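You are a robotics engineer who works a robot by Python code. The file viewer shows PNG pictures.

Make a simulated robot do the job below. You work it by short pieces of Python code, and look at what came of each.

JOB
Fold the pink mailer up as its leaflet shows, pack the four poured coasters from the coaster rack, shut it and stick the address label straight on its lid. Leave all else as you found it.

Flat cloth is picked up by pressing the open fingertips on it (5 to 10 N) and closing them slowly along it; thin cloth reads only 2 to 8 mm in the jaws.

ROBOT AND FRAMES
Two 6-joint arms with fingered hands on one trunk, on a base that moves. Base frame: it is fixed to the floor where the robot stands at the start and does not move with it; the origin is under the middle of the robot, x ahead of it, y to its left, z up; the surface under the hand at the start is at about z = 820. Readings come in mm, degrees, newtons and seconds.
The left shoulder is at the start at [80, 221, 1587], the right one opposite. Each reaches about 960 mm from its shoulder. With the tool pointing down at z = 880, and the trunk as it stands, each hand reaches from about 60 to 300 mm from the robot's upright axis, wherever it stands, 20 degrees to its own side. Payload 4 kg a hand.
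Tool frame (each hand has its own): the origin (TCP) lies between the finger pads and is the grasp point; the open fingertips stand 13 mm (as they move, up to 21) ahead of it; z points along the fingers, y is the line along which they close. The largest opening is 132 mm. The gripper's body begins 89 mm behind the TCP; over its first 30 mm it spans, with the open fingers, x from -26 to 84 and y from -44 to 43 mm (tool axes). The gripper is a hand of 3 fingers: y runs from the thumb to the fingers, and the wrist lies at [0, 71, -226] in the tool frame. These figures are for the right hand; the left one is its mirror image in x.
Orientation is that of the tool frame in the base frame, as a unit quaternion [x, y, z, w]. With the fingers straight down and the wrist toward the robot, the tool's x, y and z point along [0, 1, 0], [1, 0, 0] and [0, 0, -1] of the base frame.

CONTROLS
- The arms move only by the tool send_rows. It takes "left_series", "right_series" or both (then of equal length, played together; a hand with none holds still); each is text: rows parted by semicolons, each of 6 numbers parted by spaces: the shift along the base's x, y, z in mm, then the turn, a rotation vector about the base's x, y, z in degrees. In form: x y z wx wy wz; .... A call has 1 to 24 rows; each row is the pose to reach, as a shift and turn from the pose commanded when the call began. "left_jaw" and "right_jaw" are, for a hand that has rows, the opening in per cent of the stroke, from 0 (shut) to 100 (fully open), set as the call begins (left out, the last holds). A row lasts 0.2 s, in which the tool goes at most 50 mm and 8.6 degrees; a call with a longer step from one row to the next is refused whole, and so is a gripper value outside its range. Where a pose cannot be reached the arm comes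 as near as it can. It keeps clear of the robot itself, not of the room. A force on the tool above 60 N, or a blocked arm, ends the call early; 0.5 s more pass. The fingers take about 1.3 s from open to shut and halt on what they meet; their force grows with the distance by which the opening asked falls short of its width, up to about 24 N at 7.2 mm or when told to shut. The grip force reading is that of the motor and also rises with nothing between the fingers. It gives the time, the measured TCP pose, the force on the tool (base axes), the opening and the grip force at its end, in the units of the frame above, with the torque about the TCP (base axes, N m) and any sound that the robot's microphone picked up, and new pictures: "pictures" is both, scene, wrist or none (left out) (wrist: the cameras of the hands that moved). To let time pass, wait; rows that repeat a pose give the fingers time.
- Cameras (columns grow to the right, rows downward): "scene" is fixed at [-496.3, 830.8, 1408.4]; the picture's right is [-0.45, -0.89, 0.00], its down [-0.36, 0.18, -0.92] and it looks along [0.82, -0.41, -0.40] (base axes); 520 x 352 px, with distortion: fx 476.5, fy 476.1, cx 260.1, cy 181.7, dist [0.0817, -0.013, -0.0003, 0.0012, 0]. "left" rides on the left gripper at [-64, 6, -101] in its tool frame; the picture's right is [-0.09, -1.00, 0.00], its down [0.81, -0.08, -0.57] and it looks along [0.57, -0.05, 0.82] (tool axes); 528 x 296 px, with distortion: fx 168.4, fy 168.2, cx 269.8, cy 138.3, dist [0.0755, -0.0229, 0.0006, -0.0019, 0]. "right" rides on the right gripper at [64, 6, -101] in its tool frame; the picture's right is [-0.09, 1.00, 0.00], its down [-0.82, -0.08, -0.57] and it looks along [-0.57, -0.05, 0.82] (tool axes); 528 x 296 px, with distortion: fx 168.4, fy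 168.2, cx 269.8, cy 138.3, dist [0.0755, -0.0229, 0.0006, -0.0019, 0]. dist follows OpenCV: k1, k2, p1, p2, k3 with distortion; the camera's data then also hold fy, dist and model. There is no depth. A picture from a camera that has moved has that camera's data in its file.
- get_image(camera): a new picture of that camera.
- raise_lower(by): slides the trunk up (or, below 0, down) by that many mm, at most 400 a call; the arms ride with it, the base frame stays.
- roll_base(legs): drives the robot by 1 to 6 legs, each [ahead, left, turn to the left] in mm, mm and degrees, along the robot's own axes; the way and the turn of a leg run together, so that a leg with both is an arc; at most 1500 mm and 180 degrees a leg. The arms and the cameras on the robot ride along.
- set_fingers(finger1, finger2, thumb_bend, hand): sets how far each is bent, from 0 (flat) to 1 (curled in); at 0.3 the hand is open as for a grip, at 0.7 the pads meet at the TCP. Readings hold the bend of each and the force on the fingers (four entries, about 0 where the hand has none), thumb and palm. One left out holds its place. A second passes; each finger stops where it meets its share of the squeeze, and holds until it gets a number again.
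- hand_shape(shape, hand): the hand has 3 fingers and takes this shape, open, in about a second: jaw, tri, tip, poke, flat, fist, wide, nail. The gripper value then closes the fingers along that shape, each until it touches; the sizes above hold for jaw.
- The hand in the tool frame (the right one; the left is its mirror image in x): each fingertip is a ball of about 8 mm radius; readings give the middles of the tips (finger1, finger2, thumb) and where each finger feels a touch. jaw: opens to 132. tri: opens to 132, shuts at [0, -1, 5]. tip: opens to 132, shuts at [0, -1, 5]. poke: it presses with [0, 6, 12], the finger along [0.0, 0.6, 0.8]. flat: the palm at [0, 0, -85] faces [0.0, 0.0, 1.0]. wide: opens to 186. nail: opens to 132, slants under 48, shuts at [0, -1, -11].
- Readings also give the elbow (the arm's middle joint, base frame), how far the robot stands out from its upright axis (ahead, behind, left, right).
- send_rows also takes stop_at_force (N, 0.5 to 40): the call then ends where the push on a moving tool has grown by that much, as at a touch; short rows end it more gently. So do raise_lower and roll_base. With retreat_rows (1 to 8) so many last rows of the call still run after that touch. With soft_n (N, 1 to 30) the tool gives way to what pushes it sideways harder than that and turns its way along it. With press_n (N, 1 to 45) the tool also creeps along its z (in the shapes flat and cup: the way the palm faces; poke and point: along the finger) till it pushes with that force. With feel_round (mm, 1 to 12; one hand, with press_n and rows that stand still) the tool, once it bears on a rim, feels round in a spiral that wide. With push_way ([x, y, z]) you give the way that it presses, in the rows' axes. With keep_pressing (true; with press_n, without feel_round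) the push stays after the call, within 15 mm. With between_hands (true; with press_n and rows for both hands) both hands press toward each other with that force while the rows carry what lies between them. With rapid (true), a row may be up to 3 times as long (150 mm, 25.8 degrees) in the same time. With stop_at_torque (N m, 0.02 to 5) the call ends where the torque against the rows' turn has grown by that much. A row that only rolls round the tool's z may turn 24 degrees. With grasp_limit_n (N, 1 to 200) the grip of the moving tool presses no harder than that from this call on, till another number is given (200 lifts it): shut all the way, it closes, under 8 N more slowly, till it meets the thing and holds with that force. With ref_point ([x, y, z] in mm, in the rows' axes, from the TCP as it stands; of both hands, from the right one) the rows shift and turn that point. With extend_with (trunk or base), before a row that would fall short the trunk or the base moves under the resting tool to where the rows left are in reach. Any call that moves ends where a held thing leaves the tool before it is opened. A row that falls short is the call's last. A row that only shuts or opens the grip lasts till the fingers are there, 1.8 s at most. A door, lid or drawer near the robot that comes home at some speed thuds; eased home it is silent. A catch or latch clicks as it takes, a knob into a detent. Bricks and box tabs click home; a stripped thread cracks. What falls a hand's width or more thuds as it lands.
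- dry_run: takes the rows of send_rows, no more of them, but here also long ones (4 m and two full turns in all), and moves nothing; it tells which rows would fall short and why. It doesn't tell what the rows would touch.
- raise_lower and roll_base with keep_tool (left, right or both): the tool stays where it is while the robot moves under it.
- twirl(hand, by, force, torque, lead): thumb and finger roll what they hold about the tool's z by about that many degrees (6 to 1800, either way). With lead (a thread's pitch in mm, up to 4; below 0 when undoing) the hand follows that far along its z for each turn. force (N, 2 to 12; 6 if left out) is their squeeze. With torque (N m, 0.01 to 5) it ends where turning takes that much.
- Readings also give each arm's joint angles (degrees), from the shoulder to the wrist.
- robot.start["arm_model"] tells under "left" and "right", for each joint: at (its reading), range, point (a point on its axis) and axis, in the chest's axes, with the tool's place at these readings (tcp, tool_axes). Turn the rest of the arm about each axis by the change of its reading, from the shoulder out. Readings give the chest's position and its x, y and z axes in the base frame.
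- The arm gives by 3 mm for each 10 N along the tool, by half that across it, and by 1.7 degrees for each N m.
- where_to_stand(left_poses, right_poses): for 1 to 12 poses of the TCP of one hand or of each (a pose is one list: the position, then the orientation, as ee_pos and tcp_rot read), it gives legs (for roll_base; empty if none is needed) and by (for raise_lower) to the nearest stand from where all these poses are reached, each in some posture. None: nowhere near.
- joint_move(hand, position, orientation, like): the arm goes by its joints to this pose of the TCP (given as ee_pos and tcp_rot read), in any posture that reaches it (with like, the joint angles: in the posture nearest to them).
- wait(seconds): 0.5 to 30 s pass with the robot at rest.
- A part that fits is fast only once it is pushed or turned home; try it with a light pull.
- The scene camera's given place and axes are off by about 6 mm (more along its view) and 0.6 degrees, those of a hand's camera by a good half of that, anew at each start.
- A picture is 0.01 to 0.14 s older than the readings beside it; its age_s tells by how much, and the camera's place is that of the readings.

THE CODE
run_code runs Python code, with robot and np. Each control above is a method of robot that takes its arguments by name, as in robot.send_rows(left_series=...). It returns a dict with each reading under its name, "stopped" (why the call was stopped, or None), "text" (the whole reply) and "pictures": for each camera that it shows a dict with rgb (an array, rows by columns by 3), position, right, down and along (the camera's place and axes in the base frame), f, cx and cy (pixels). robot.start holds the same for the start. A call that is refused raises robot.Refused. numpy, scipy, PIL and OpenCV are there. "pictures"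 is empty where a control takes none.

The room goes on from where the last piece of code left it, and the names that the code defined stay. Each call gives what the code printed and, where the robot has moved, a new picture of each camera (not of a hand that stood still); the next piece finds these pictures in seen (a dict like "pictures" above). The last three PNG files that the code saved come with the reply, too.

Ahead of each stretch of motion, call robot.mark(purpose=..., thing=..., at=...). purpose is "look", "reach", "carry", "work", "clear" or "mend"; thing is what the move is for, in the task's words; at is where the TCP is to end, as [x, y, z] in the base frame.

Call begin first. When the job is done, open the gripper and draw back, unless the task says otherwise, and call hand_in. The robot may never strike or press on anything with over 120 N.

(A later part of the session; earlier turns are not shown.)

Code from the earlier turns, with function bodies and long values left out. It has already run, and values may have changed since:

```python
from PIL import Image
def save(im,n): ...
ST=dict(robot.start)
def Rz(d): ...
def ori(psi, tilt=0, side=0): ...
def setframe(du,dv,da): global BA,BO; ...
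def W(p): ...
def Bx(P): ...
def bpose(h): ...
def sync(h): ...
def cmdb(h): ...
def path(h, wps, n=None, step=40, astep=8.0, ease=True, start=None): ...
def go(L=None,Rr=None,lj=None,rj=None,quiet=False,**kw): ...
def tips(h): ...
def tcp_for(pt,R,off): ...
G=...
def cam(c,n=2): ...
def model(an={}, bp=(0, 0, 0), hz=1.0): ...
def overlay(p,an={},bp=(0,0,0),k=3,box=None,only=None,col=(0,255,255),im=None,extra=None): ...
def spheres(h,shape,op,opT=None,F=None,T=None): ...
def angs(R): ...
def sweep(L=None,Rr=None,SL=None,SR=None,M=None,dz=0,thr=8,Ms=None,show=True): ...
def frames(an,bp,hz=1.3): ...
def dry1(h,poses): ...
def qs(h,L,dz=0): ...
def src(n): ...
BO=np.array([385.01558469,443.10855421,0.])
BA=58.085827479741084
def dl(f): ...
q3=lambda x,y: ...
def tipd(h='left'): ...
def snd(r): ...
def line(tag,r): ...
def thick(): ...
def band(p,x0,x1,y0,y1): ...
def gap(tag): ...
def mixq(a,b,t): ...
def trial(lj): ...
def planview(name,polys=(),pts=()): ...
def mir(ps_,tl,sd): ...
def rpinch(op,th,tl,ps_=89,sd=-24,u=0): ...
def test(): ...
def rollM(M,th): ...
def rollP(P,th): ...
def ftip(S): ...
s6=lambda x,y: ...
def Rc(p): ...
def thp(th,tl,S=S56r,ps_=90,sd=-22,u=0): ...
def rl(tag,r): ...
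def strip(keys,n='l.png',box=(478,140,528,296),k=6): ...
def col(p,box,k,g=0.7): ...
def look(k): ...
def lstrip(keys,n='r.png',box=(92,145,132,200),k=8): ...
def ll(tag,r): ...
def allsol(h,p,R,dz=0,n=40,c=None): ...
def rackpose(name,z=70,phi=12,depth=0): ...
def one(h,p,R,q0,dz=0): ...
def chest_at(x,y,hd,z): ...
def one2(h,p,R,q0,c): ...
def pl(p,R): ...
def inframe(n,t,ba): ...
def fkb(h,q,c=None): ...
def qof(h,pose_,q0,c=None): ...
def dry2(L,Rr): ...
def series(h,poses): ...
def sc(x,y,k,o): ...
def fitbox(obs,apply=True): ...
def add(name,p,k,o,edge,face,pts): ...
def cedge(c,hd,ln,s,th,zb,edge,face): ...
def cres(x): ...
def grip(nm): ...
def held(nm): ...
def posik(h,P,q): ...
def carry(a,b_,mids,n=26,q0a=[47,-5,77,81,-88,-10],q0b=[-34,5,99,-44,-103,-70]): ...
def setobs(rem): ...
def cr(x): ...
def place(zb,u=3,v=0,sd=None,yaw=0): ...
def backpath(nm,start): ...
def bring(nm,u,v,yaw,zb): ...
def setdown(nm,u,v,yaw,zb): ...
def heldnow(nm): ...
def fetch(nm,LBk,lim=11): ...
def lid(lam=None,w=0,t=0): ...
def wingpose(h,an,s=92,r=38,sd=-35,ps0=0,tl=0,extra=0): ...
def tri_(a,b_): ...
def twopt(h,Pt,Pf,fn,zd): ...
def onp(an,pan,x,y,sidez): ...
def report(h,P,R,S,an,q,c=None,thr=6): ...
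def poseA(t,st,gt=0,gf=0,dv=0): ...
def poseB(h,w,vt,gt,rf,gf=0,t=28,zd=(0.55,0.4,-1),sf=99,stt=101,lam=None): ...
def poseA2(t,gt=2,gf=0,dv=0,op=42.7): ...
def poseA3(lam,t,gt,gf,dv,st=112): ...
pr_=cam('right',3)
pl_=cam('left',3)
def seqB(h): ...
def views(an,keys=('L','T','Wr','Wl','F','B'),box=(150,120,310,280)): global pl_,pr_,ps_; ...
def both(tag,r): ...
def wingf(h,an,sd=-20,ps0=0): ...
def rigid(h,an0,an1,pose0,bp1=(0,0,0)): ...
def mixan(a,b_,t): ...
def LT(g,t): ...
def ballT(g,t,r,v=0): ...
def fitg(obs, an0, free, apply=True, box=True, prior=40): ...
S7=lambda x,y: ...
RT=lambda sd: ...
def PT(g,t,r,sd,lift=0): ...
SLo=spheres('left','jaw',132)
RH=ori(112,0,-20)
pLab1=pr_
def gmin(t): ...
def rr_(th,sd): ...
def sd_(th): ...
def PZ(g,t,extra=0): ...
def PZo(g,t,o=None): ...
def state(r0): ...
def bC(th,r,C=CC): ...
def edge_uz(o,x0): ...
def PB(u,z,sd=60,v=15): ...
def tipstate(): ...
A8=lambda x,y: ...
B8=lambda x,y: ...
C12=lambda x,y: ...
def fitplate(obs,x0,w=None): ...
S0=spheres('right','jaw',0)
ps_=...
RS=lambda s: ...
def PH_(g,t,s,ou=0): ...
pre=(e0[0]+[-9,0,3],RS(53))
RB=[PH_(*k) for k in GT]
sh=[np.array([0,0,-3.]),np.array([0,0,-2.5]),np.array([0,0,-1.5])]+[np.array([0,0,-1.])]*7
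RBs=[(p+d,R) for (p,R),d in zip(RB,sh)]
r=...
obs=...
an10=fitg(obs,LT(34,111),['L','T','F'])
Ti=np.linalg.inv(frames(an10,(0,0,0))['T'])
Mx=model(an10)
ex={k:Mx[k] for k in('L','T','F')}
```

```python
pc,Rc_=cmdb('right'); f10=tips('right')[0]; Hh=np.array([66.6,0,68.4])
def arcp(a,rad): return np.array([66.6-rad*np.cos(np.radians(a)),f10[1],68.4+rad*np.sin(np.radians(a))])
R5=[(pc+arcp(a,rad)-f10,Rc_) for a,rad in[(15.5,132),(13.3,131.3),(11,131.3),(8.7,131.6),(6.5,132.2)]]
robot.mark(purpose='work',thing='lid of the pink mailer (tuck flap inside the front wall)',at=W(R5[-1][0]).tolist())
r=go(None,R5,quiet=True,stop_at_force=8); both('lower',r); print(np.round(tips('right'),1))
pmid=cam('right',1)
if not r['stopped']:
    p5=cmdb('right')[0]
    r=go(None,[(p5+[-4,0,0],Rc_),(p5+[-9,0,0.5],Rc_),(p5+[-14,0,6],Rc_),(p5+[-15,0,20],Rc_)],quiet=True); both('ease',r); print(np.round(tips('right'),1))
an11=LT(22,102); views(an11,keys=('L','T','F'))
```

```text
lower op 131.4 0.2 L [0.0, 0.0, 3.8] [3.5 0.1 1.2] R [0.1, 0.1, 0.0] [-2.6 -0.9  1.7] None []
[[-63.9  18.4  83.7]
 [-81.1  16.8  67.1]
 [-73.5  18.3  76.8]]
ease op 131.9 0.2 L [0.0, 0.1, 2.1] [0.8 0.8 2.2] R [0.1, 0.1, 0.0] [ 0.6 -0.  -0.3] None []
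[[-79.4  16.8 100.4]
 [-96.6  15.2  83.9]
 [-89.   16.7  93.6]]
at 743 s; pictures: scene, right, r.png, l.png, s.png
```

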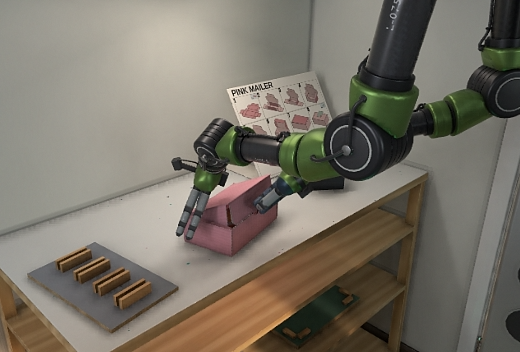

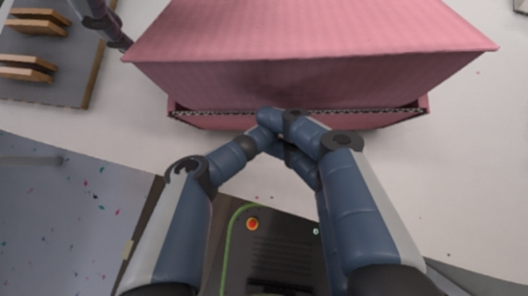

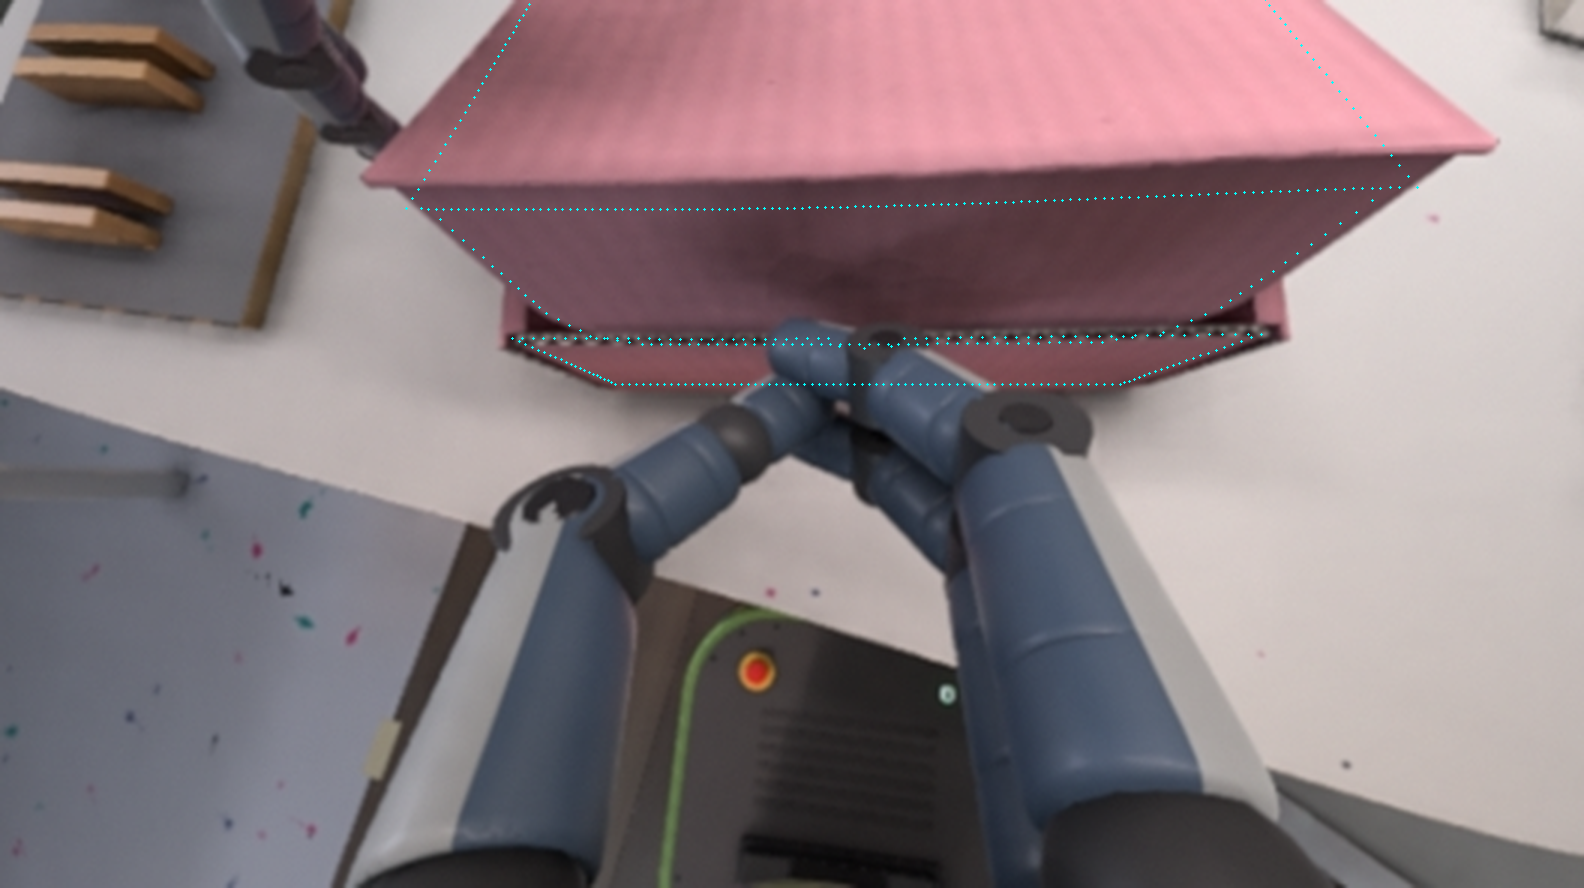

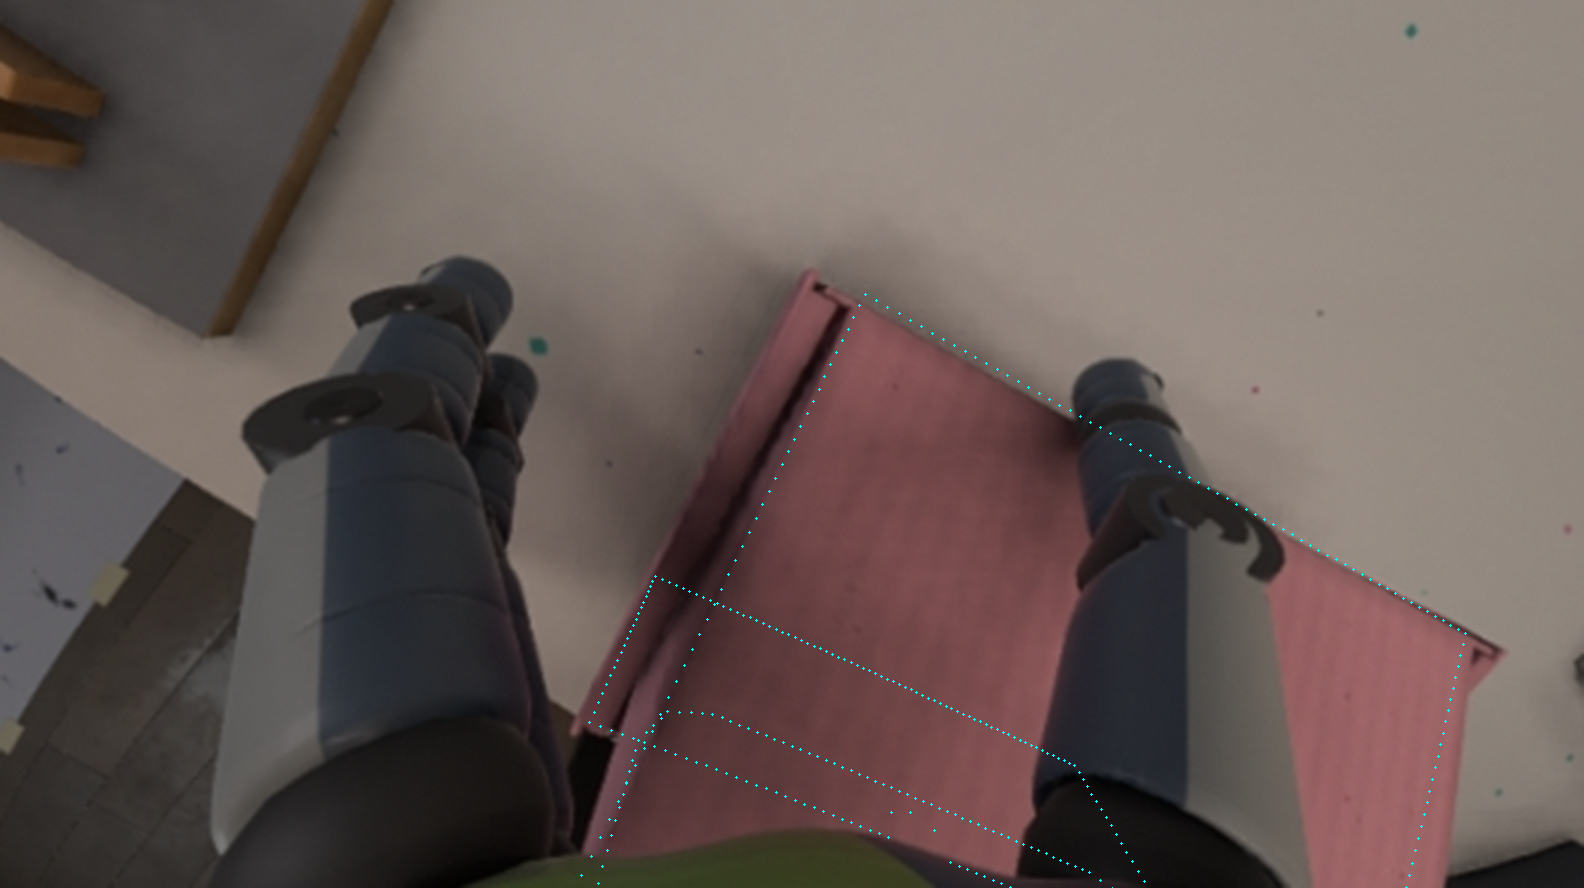

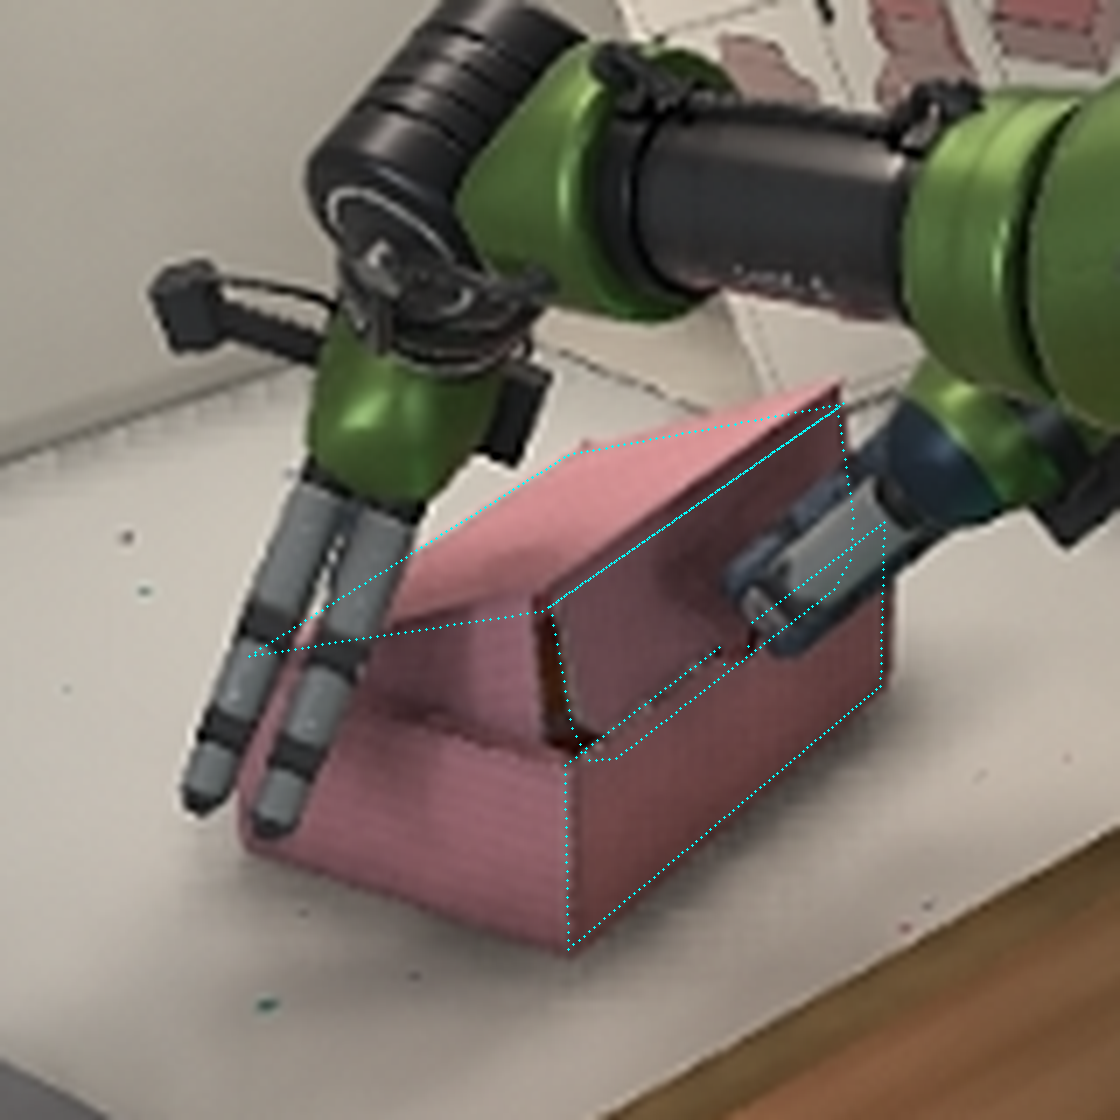

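```python
setframe(-1.3,0.5,0); oF2c=np.array([-12,1.6,4.])
def PLd(g,s,sl=110,lift=0): return (tcp_for(onp(LT(g,100),'L',133.7+sl,12,-9.4-lift),RS(s),oF2c),RS(s))
R6=path('right',[(np.array([-84,17,128.]),RS(38)),(np.array([-62,15,148.]),RS(30)),PLd(25.5,24,lift=5)],step=22,astep=5)
R7=[PLd(g,20+4*g/25) for g in(23,18,13,9,5.5,3)]
res=sweep([cmdb('left')],R6,SLo,S0,model(LT(25.5,104)),thr=8,show=False); print({k:v for k,v in res.items() if k[0]!='l'}); print(dry1('right',R6+R7),qs('right',R6+R7)[-1])
robot.mark(purpose='work',thing='lid of the pink mailer (press it shut)',at=W(PLd(0,20)[0]).tolist())
r=go(None,R6+R7,quiet=True); both('down',r); print(np.round(tips('right'),1))
r=go(None,[PLd(g,20) for g in(1.5,0,-1.5,-3,-4.5)],quiet=True,stop_at_force=14); both('home',r); print(np.round(tips('right'),1))
an12=LT(0,90); views(an12,keys=('L','F'))
```

```text
{'r f2tip-L': (0.9, 4), 'r f2tip-T': (1.2, 4), 'hands palm/th1': (6.6, 5), 'r f23-L': (4.6, 4), 'r f23-T': (4.6, 4)}
['every row is in reach'] [-28, 4, 82, 37, -59, 89]
down op 131.9 0.2 L [0.0, 0.0, 0.1] [-0.5  0.4  0.2] R [0.0, 0.0, 0.0] [1.3 0.2 2.3] None []
[[-22.5  15.7  93.5]
 [-44.7  13.5  84.8]
 [-34.   15.4  90.8]]
home op 131.9 0.2 L [0.0, 0.0, 0.3] [0.5 0.8 0.8] R [0.1, 25.9, 0.0] [-1.2 -4.5 14.5] None []
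[[-22.6  14.7  83.6]
 [-45.6  14.2  75.9]
 [-34.1  14.4  81. ]]
at 747 s; pictures: scene, right, r.png, l.png, s.png
```

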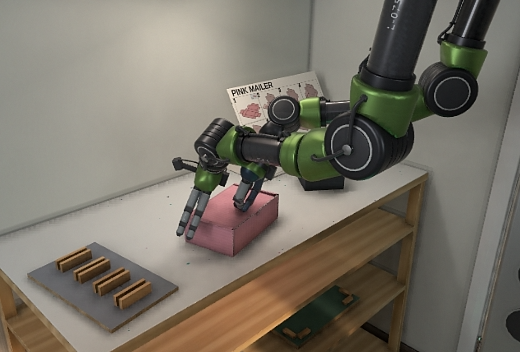

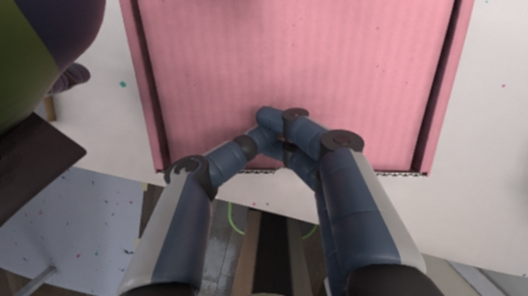

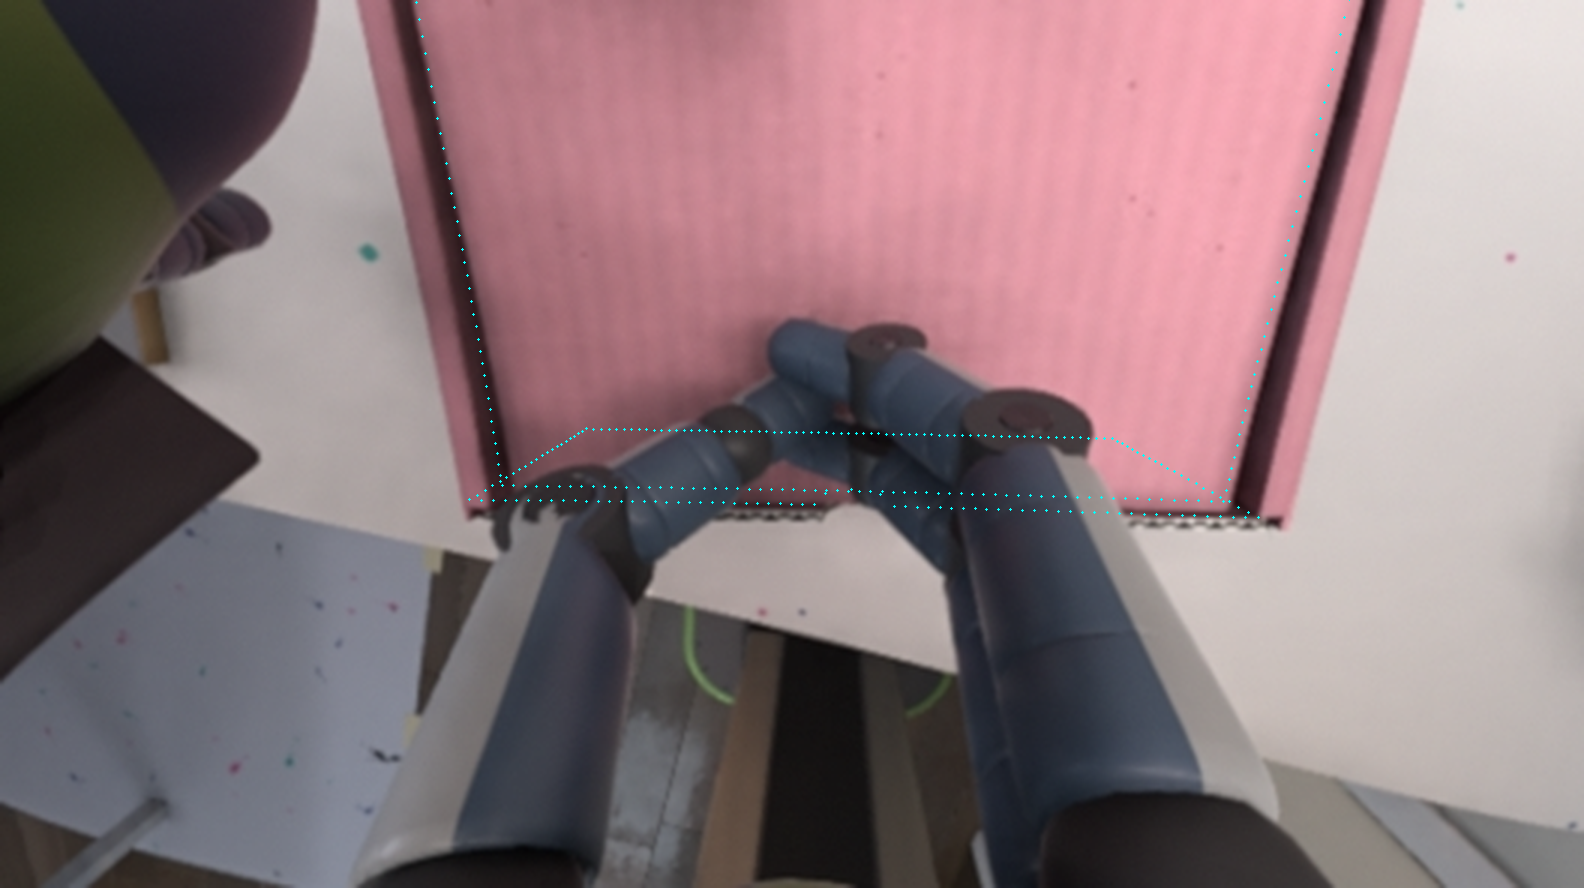

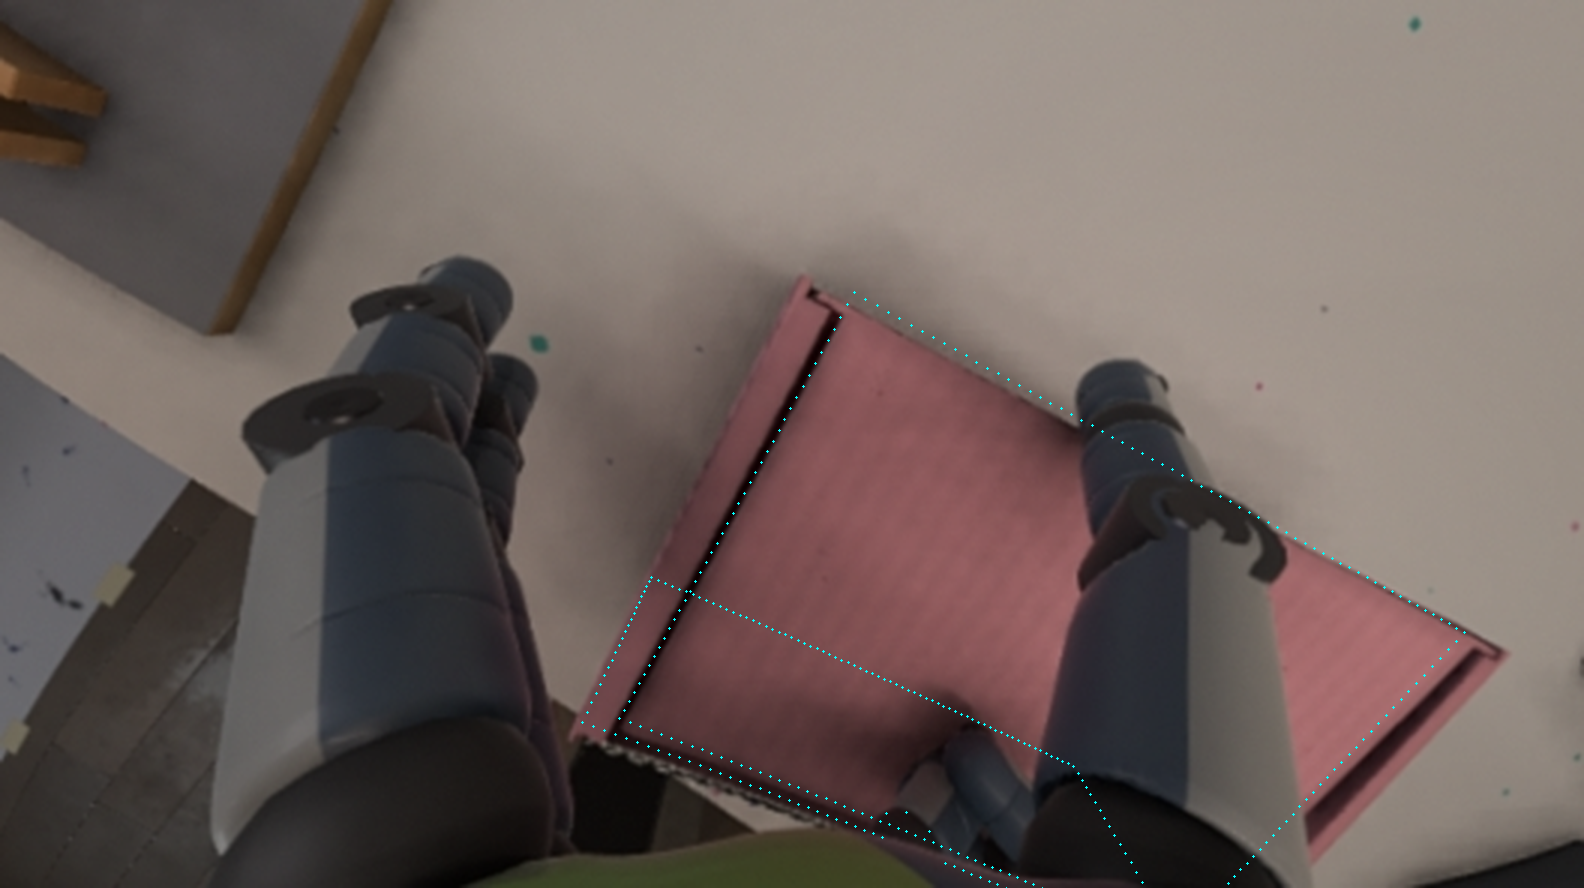

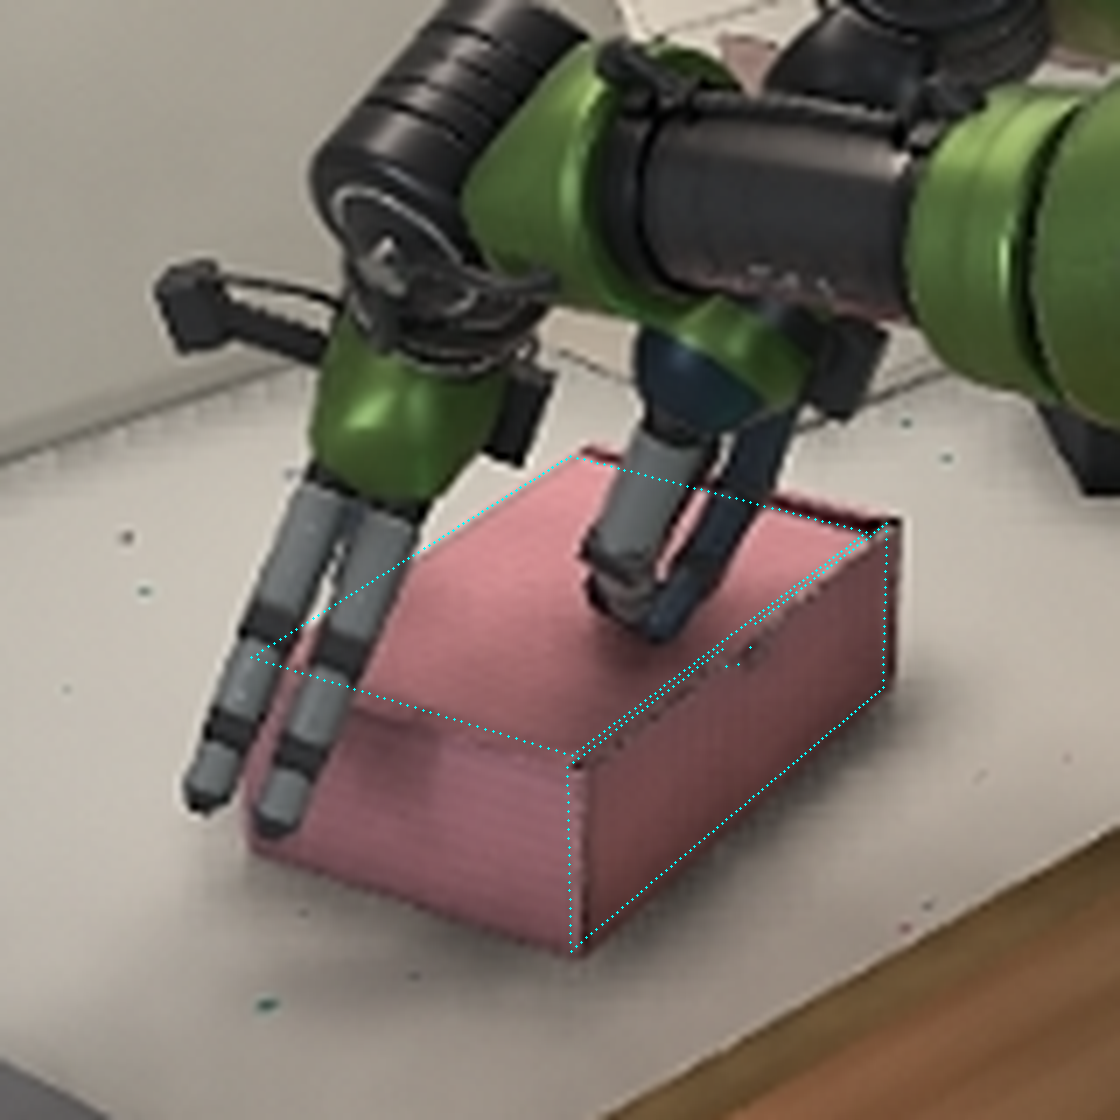

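```python
setframe(-2.2,0,-0.3); print(BO,BA)
LN=np.array([[532.9,127.2,893],[507.6,55.4,893]]); LF=np.array([[638,92,893],[614.5,16.6,893]])
ln=Bx(LN.mean(0)); lf=Bx(LF.mean(0)); hd=np.degrees(np.arctan2(*(lf-ln)[[1,0]])); print(np.round(ln),np.round(lf),hd)
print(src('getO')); 
dl=(lf-ln)/np.linalg.norm(lf-ln)
for dz in(0,-100,-200):
  for tl in(45,60,75,90):
    print(dz,tl,'pick',allsol('right',ln+dl*14,ori(hd,tl,0),dz=dz,n=10),'\n      lay',allsol('right',[-42,-10,90],ori(0,tl,0),dz=dz,n=10))
save(np.array(Image.fromarray(pLab1['rgb']).crop((400,80,528,260)).resize((896,1260),Image.BICUBIC)),'a.png')
```

```text
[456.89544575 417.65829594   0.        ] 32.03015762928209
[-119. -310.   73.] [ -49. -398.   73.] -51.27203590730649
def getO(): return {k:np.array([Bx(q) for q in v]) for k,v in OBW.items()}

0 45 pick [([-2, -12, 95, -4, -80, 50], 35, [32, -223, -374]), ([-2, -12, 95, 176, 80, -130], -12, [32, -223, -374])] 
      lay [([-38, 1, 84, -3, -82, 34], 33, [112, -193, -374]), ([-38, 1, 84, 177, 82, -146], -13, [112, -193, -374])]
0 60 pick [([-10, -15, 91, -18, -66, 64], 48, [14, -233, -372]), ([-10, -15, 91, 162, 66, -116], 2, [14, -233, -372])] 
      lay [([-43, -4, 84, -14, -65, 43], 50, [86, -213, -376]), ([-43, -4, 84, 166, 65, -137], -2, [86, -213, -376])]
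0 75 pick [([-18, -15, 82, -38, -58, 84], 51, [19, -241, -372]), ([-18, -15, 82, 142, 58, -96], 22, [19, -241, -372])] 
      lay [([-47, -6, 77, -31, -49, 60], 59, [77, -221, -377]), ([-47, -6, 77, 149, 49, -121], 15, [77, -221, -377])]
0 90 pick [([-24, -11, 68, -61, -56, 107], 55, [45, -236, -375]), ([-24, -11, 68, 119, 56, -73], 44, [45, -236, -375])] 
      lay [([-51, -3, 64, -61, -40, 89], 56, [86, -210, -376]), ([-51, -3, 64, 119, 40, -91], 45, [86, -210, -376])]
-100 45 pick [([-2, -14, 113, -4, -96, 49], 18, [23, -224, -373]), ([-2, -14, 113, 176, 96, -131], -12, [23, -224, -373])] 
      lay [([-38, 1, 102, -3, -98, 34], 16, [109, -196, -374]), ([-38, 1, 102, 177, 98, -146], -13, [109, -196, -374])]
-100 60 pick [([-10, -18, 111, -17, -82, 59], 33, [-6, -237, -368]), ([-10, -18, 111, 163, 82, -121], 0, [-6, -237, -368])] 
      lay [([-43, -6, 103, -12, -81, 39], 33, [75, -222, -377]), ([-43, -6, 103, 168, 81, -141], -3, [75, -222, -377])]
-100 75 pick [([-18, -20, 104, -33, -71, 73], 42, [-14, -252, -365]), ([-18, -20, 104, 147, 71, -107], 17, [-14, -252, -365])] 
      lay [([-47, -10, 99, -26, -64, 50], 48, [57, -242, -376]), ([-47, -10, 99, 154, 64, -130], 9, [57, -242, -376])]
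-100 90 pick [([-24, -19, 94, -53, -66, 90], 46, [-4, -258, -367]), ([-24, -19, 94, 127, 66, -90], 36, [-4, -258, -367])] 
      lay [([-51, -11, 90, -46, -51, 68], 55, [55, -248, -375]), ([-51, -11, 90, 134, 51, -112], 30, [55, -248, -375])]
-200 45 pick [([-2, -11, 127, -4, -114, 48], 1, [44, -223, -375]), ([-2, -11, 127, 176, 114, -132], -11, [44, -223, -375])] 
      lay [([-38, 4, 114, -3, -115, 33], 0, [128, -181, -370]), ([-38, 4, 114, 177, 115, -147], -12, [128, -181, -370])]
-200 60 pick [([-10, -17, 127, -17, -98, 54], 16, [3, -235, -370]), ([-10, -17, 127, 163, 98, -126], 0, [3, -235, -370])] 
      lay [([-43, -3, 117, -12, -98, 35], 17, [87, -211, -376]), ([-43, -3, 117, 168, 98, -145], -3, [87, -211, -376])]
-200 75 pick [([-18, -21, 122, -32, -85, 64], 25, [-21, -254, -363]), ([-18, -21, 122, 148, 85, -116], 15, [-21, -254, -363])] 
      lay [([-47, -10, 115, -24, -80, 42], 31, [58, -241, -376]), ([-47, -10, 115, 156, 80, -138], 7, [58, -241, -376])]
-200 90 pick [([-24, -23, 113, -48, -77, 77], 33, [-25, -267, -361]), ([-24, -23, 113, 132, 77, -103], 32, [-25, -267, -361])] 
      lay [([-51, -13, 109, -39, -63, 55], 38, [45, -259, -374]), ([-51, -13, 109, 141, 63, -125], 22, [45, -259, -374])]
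at 747 s; pictures: a.png
```

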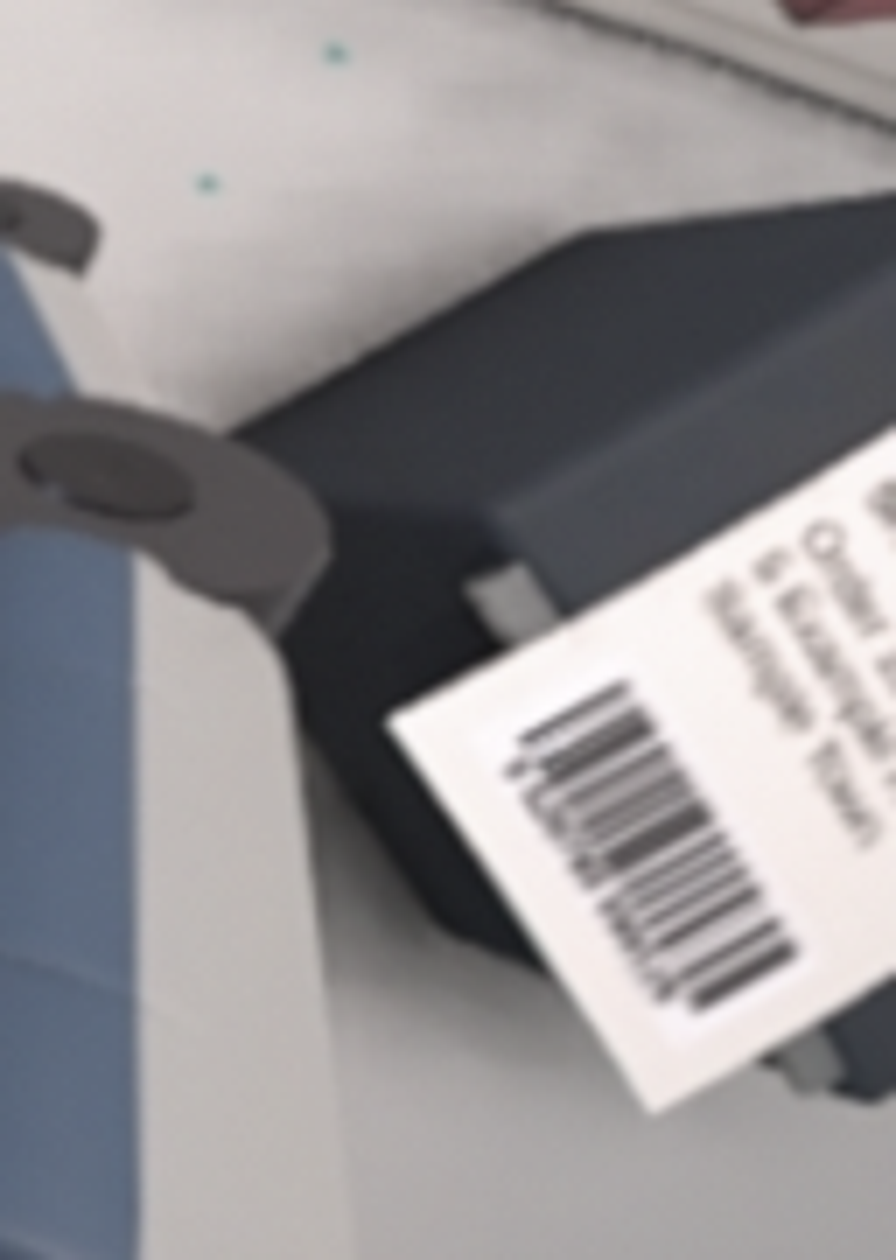

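```python
sync('left'); sync('right')
RPk=ori(hd,72,0); preL=(ln-dl*32+[0,0,6],RPk)
pl0=cmdb('left')[0]; pr0=cmdb('right')[0]
LL=path('left',[(pl0+[-2,2,22],RH),(np.array([30,150,150.]),RH),(np.array([20,185,175.]),RH)],n=6)
RR=path('right',[(pr0+[-4,-3,22],RS(20)),(np.array([-75,-90,140.]),ori(-75,20,18)),(np.array([-130,-210,120.]),ori(-60,52,6)),preL],step=42,astep=7)
print(len(RR),qs('right',RR)); M12=model(an12)
sweep(LL,RR,SLo,spheres('right','jaw',45),M12,thr=8); print(dry2(LL,RR))
```

```text
12 [[-27, 2, 88, 34, -64, 91], [-26, -1, 93, 29, -71, 91], [-26, -3, 98, 24, -77, 89], [-25, -5, 102, 19, -81, 86], [-26, -7, 103, 13, -83, 85], [-27, -9, 104, 7, -83, 84], [-28, -11, 104, 0, -83, 83], [-29, -13, 103, -6, -83, 82], [-29, -15, 102, -12, -82, 82], [-29, -17, 99, -19, -77, 83], [-29, -18, 94, -26, -71, 85], [-27, -18, 88, -34, -65, 88]]
12 rows {'hands palm/cam': (37.8, 0), 'r f2tip-disp': (27.8, 11)}
  end q {'left': [5, -3, 103, 33, -71, 101], 'right': [-27, -18, 88, -34, -65, 88]}
['every row is in reach']
at 747 s; pictures: scene
```

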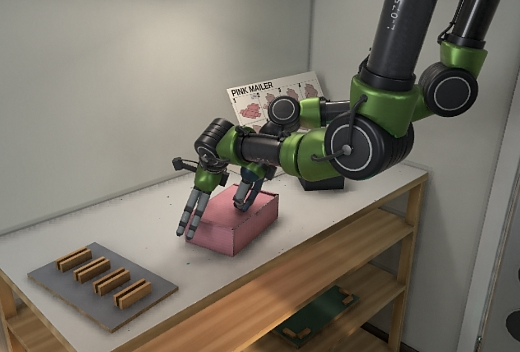

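```python
robot.mark(purpose='clear',thing='lid of the pink mailer',at=W(RR[5][0]).tolist())
r=go(LL,RR[:6],quiet=True); both('clear',r); pW1=cam('right',2)
robot.mark(purpose='reach',thing='address label',at=W(preL[0]).tolist())
r=go(None,RR[6:],rj=34,quiet=True); both('pre',r)
pL2=cam('right',3); pl_=cam('left',2); ps_=cam('scene',3)
up=lambda p,k,box=None: np.array((Image.fromarray(p['rgb']).crop(box) if box else Image.fromarray(p['rgb'])).resize((((box[2]-box[0]) if box else p['rgb'].shape[1])*k,((box[3]-box[1]) if box else p['rgb'].shape[0])*k),Image.LANCZOS))
save(up(pW1,3),'a.png'); save(up(pL2,3),'b.png'); save(up(ps_,6,(150,60,390,280)),'c.png')
```

```text
clear op 131.9 0.2 L [0.0, 0.0, 0.0] [ 0.3 -0.1  0.6] R [0.0, 0.1, 0.0] [-0.7 -0.4 -0.2] None []
pre op 131.9 44.3 L [0.0, 0.1, 0.1] [-0.2  0.5  0.3] R [0.0, 0.0, 0.0] [-0.1  0.3  0.1] None []
at 752 s; pictures: scene, right, left, a.png, b.png, c.png
```

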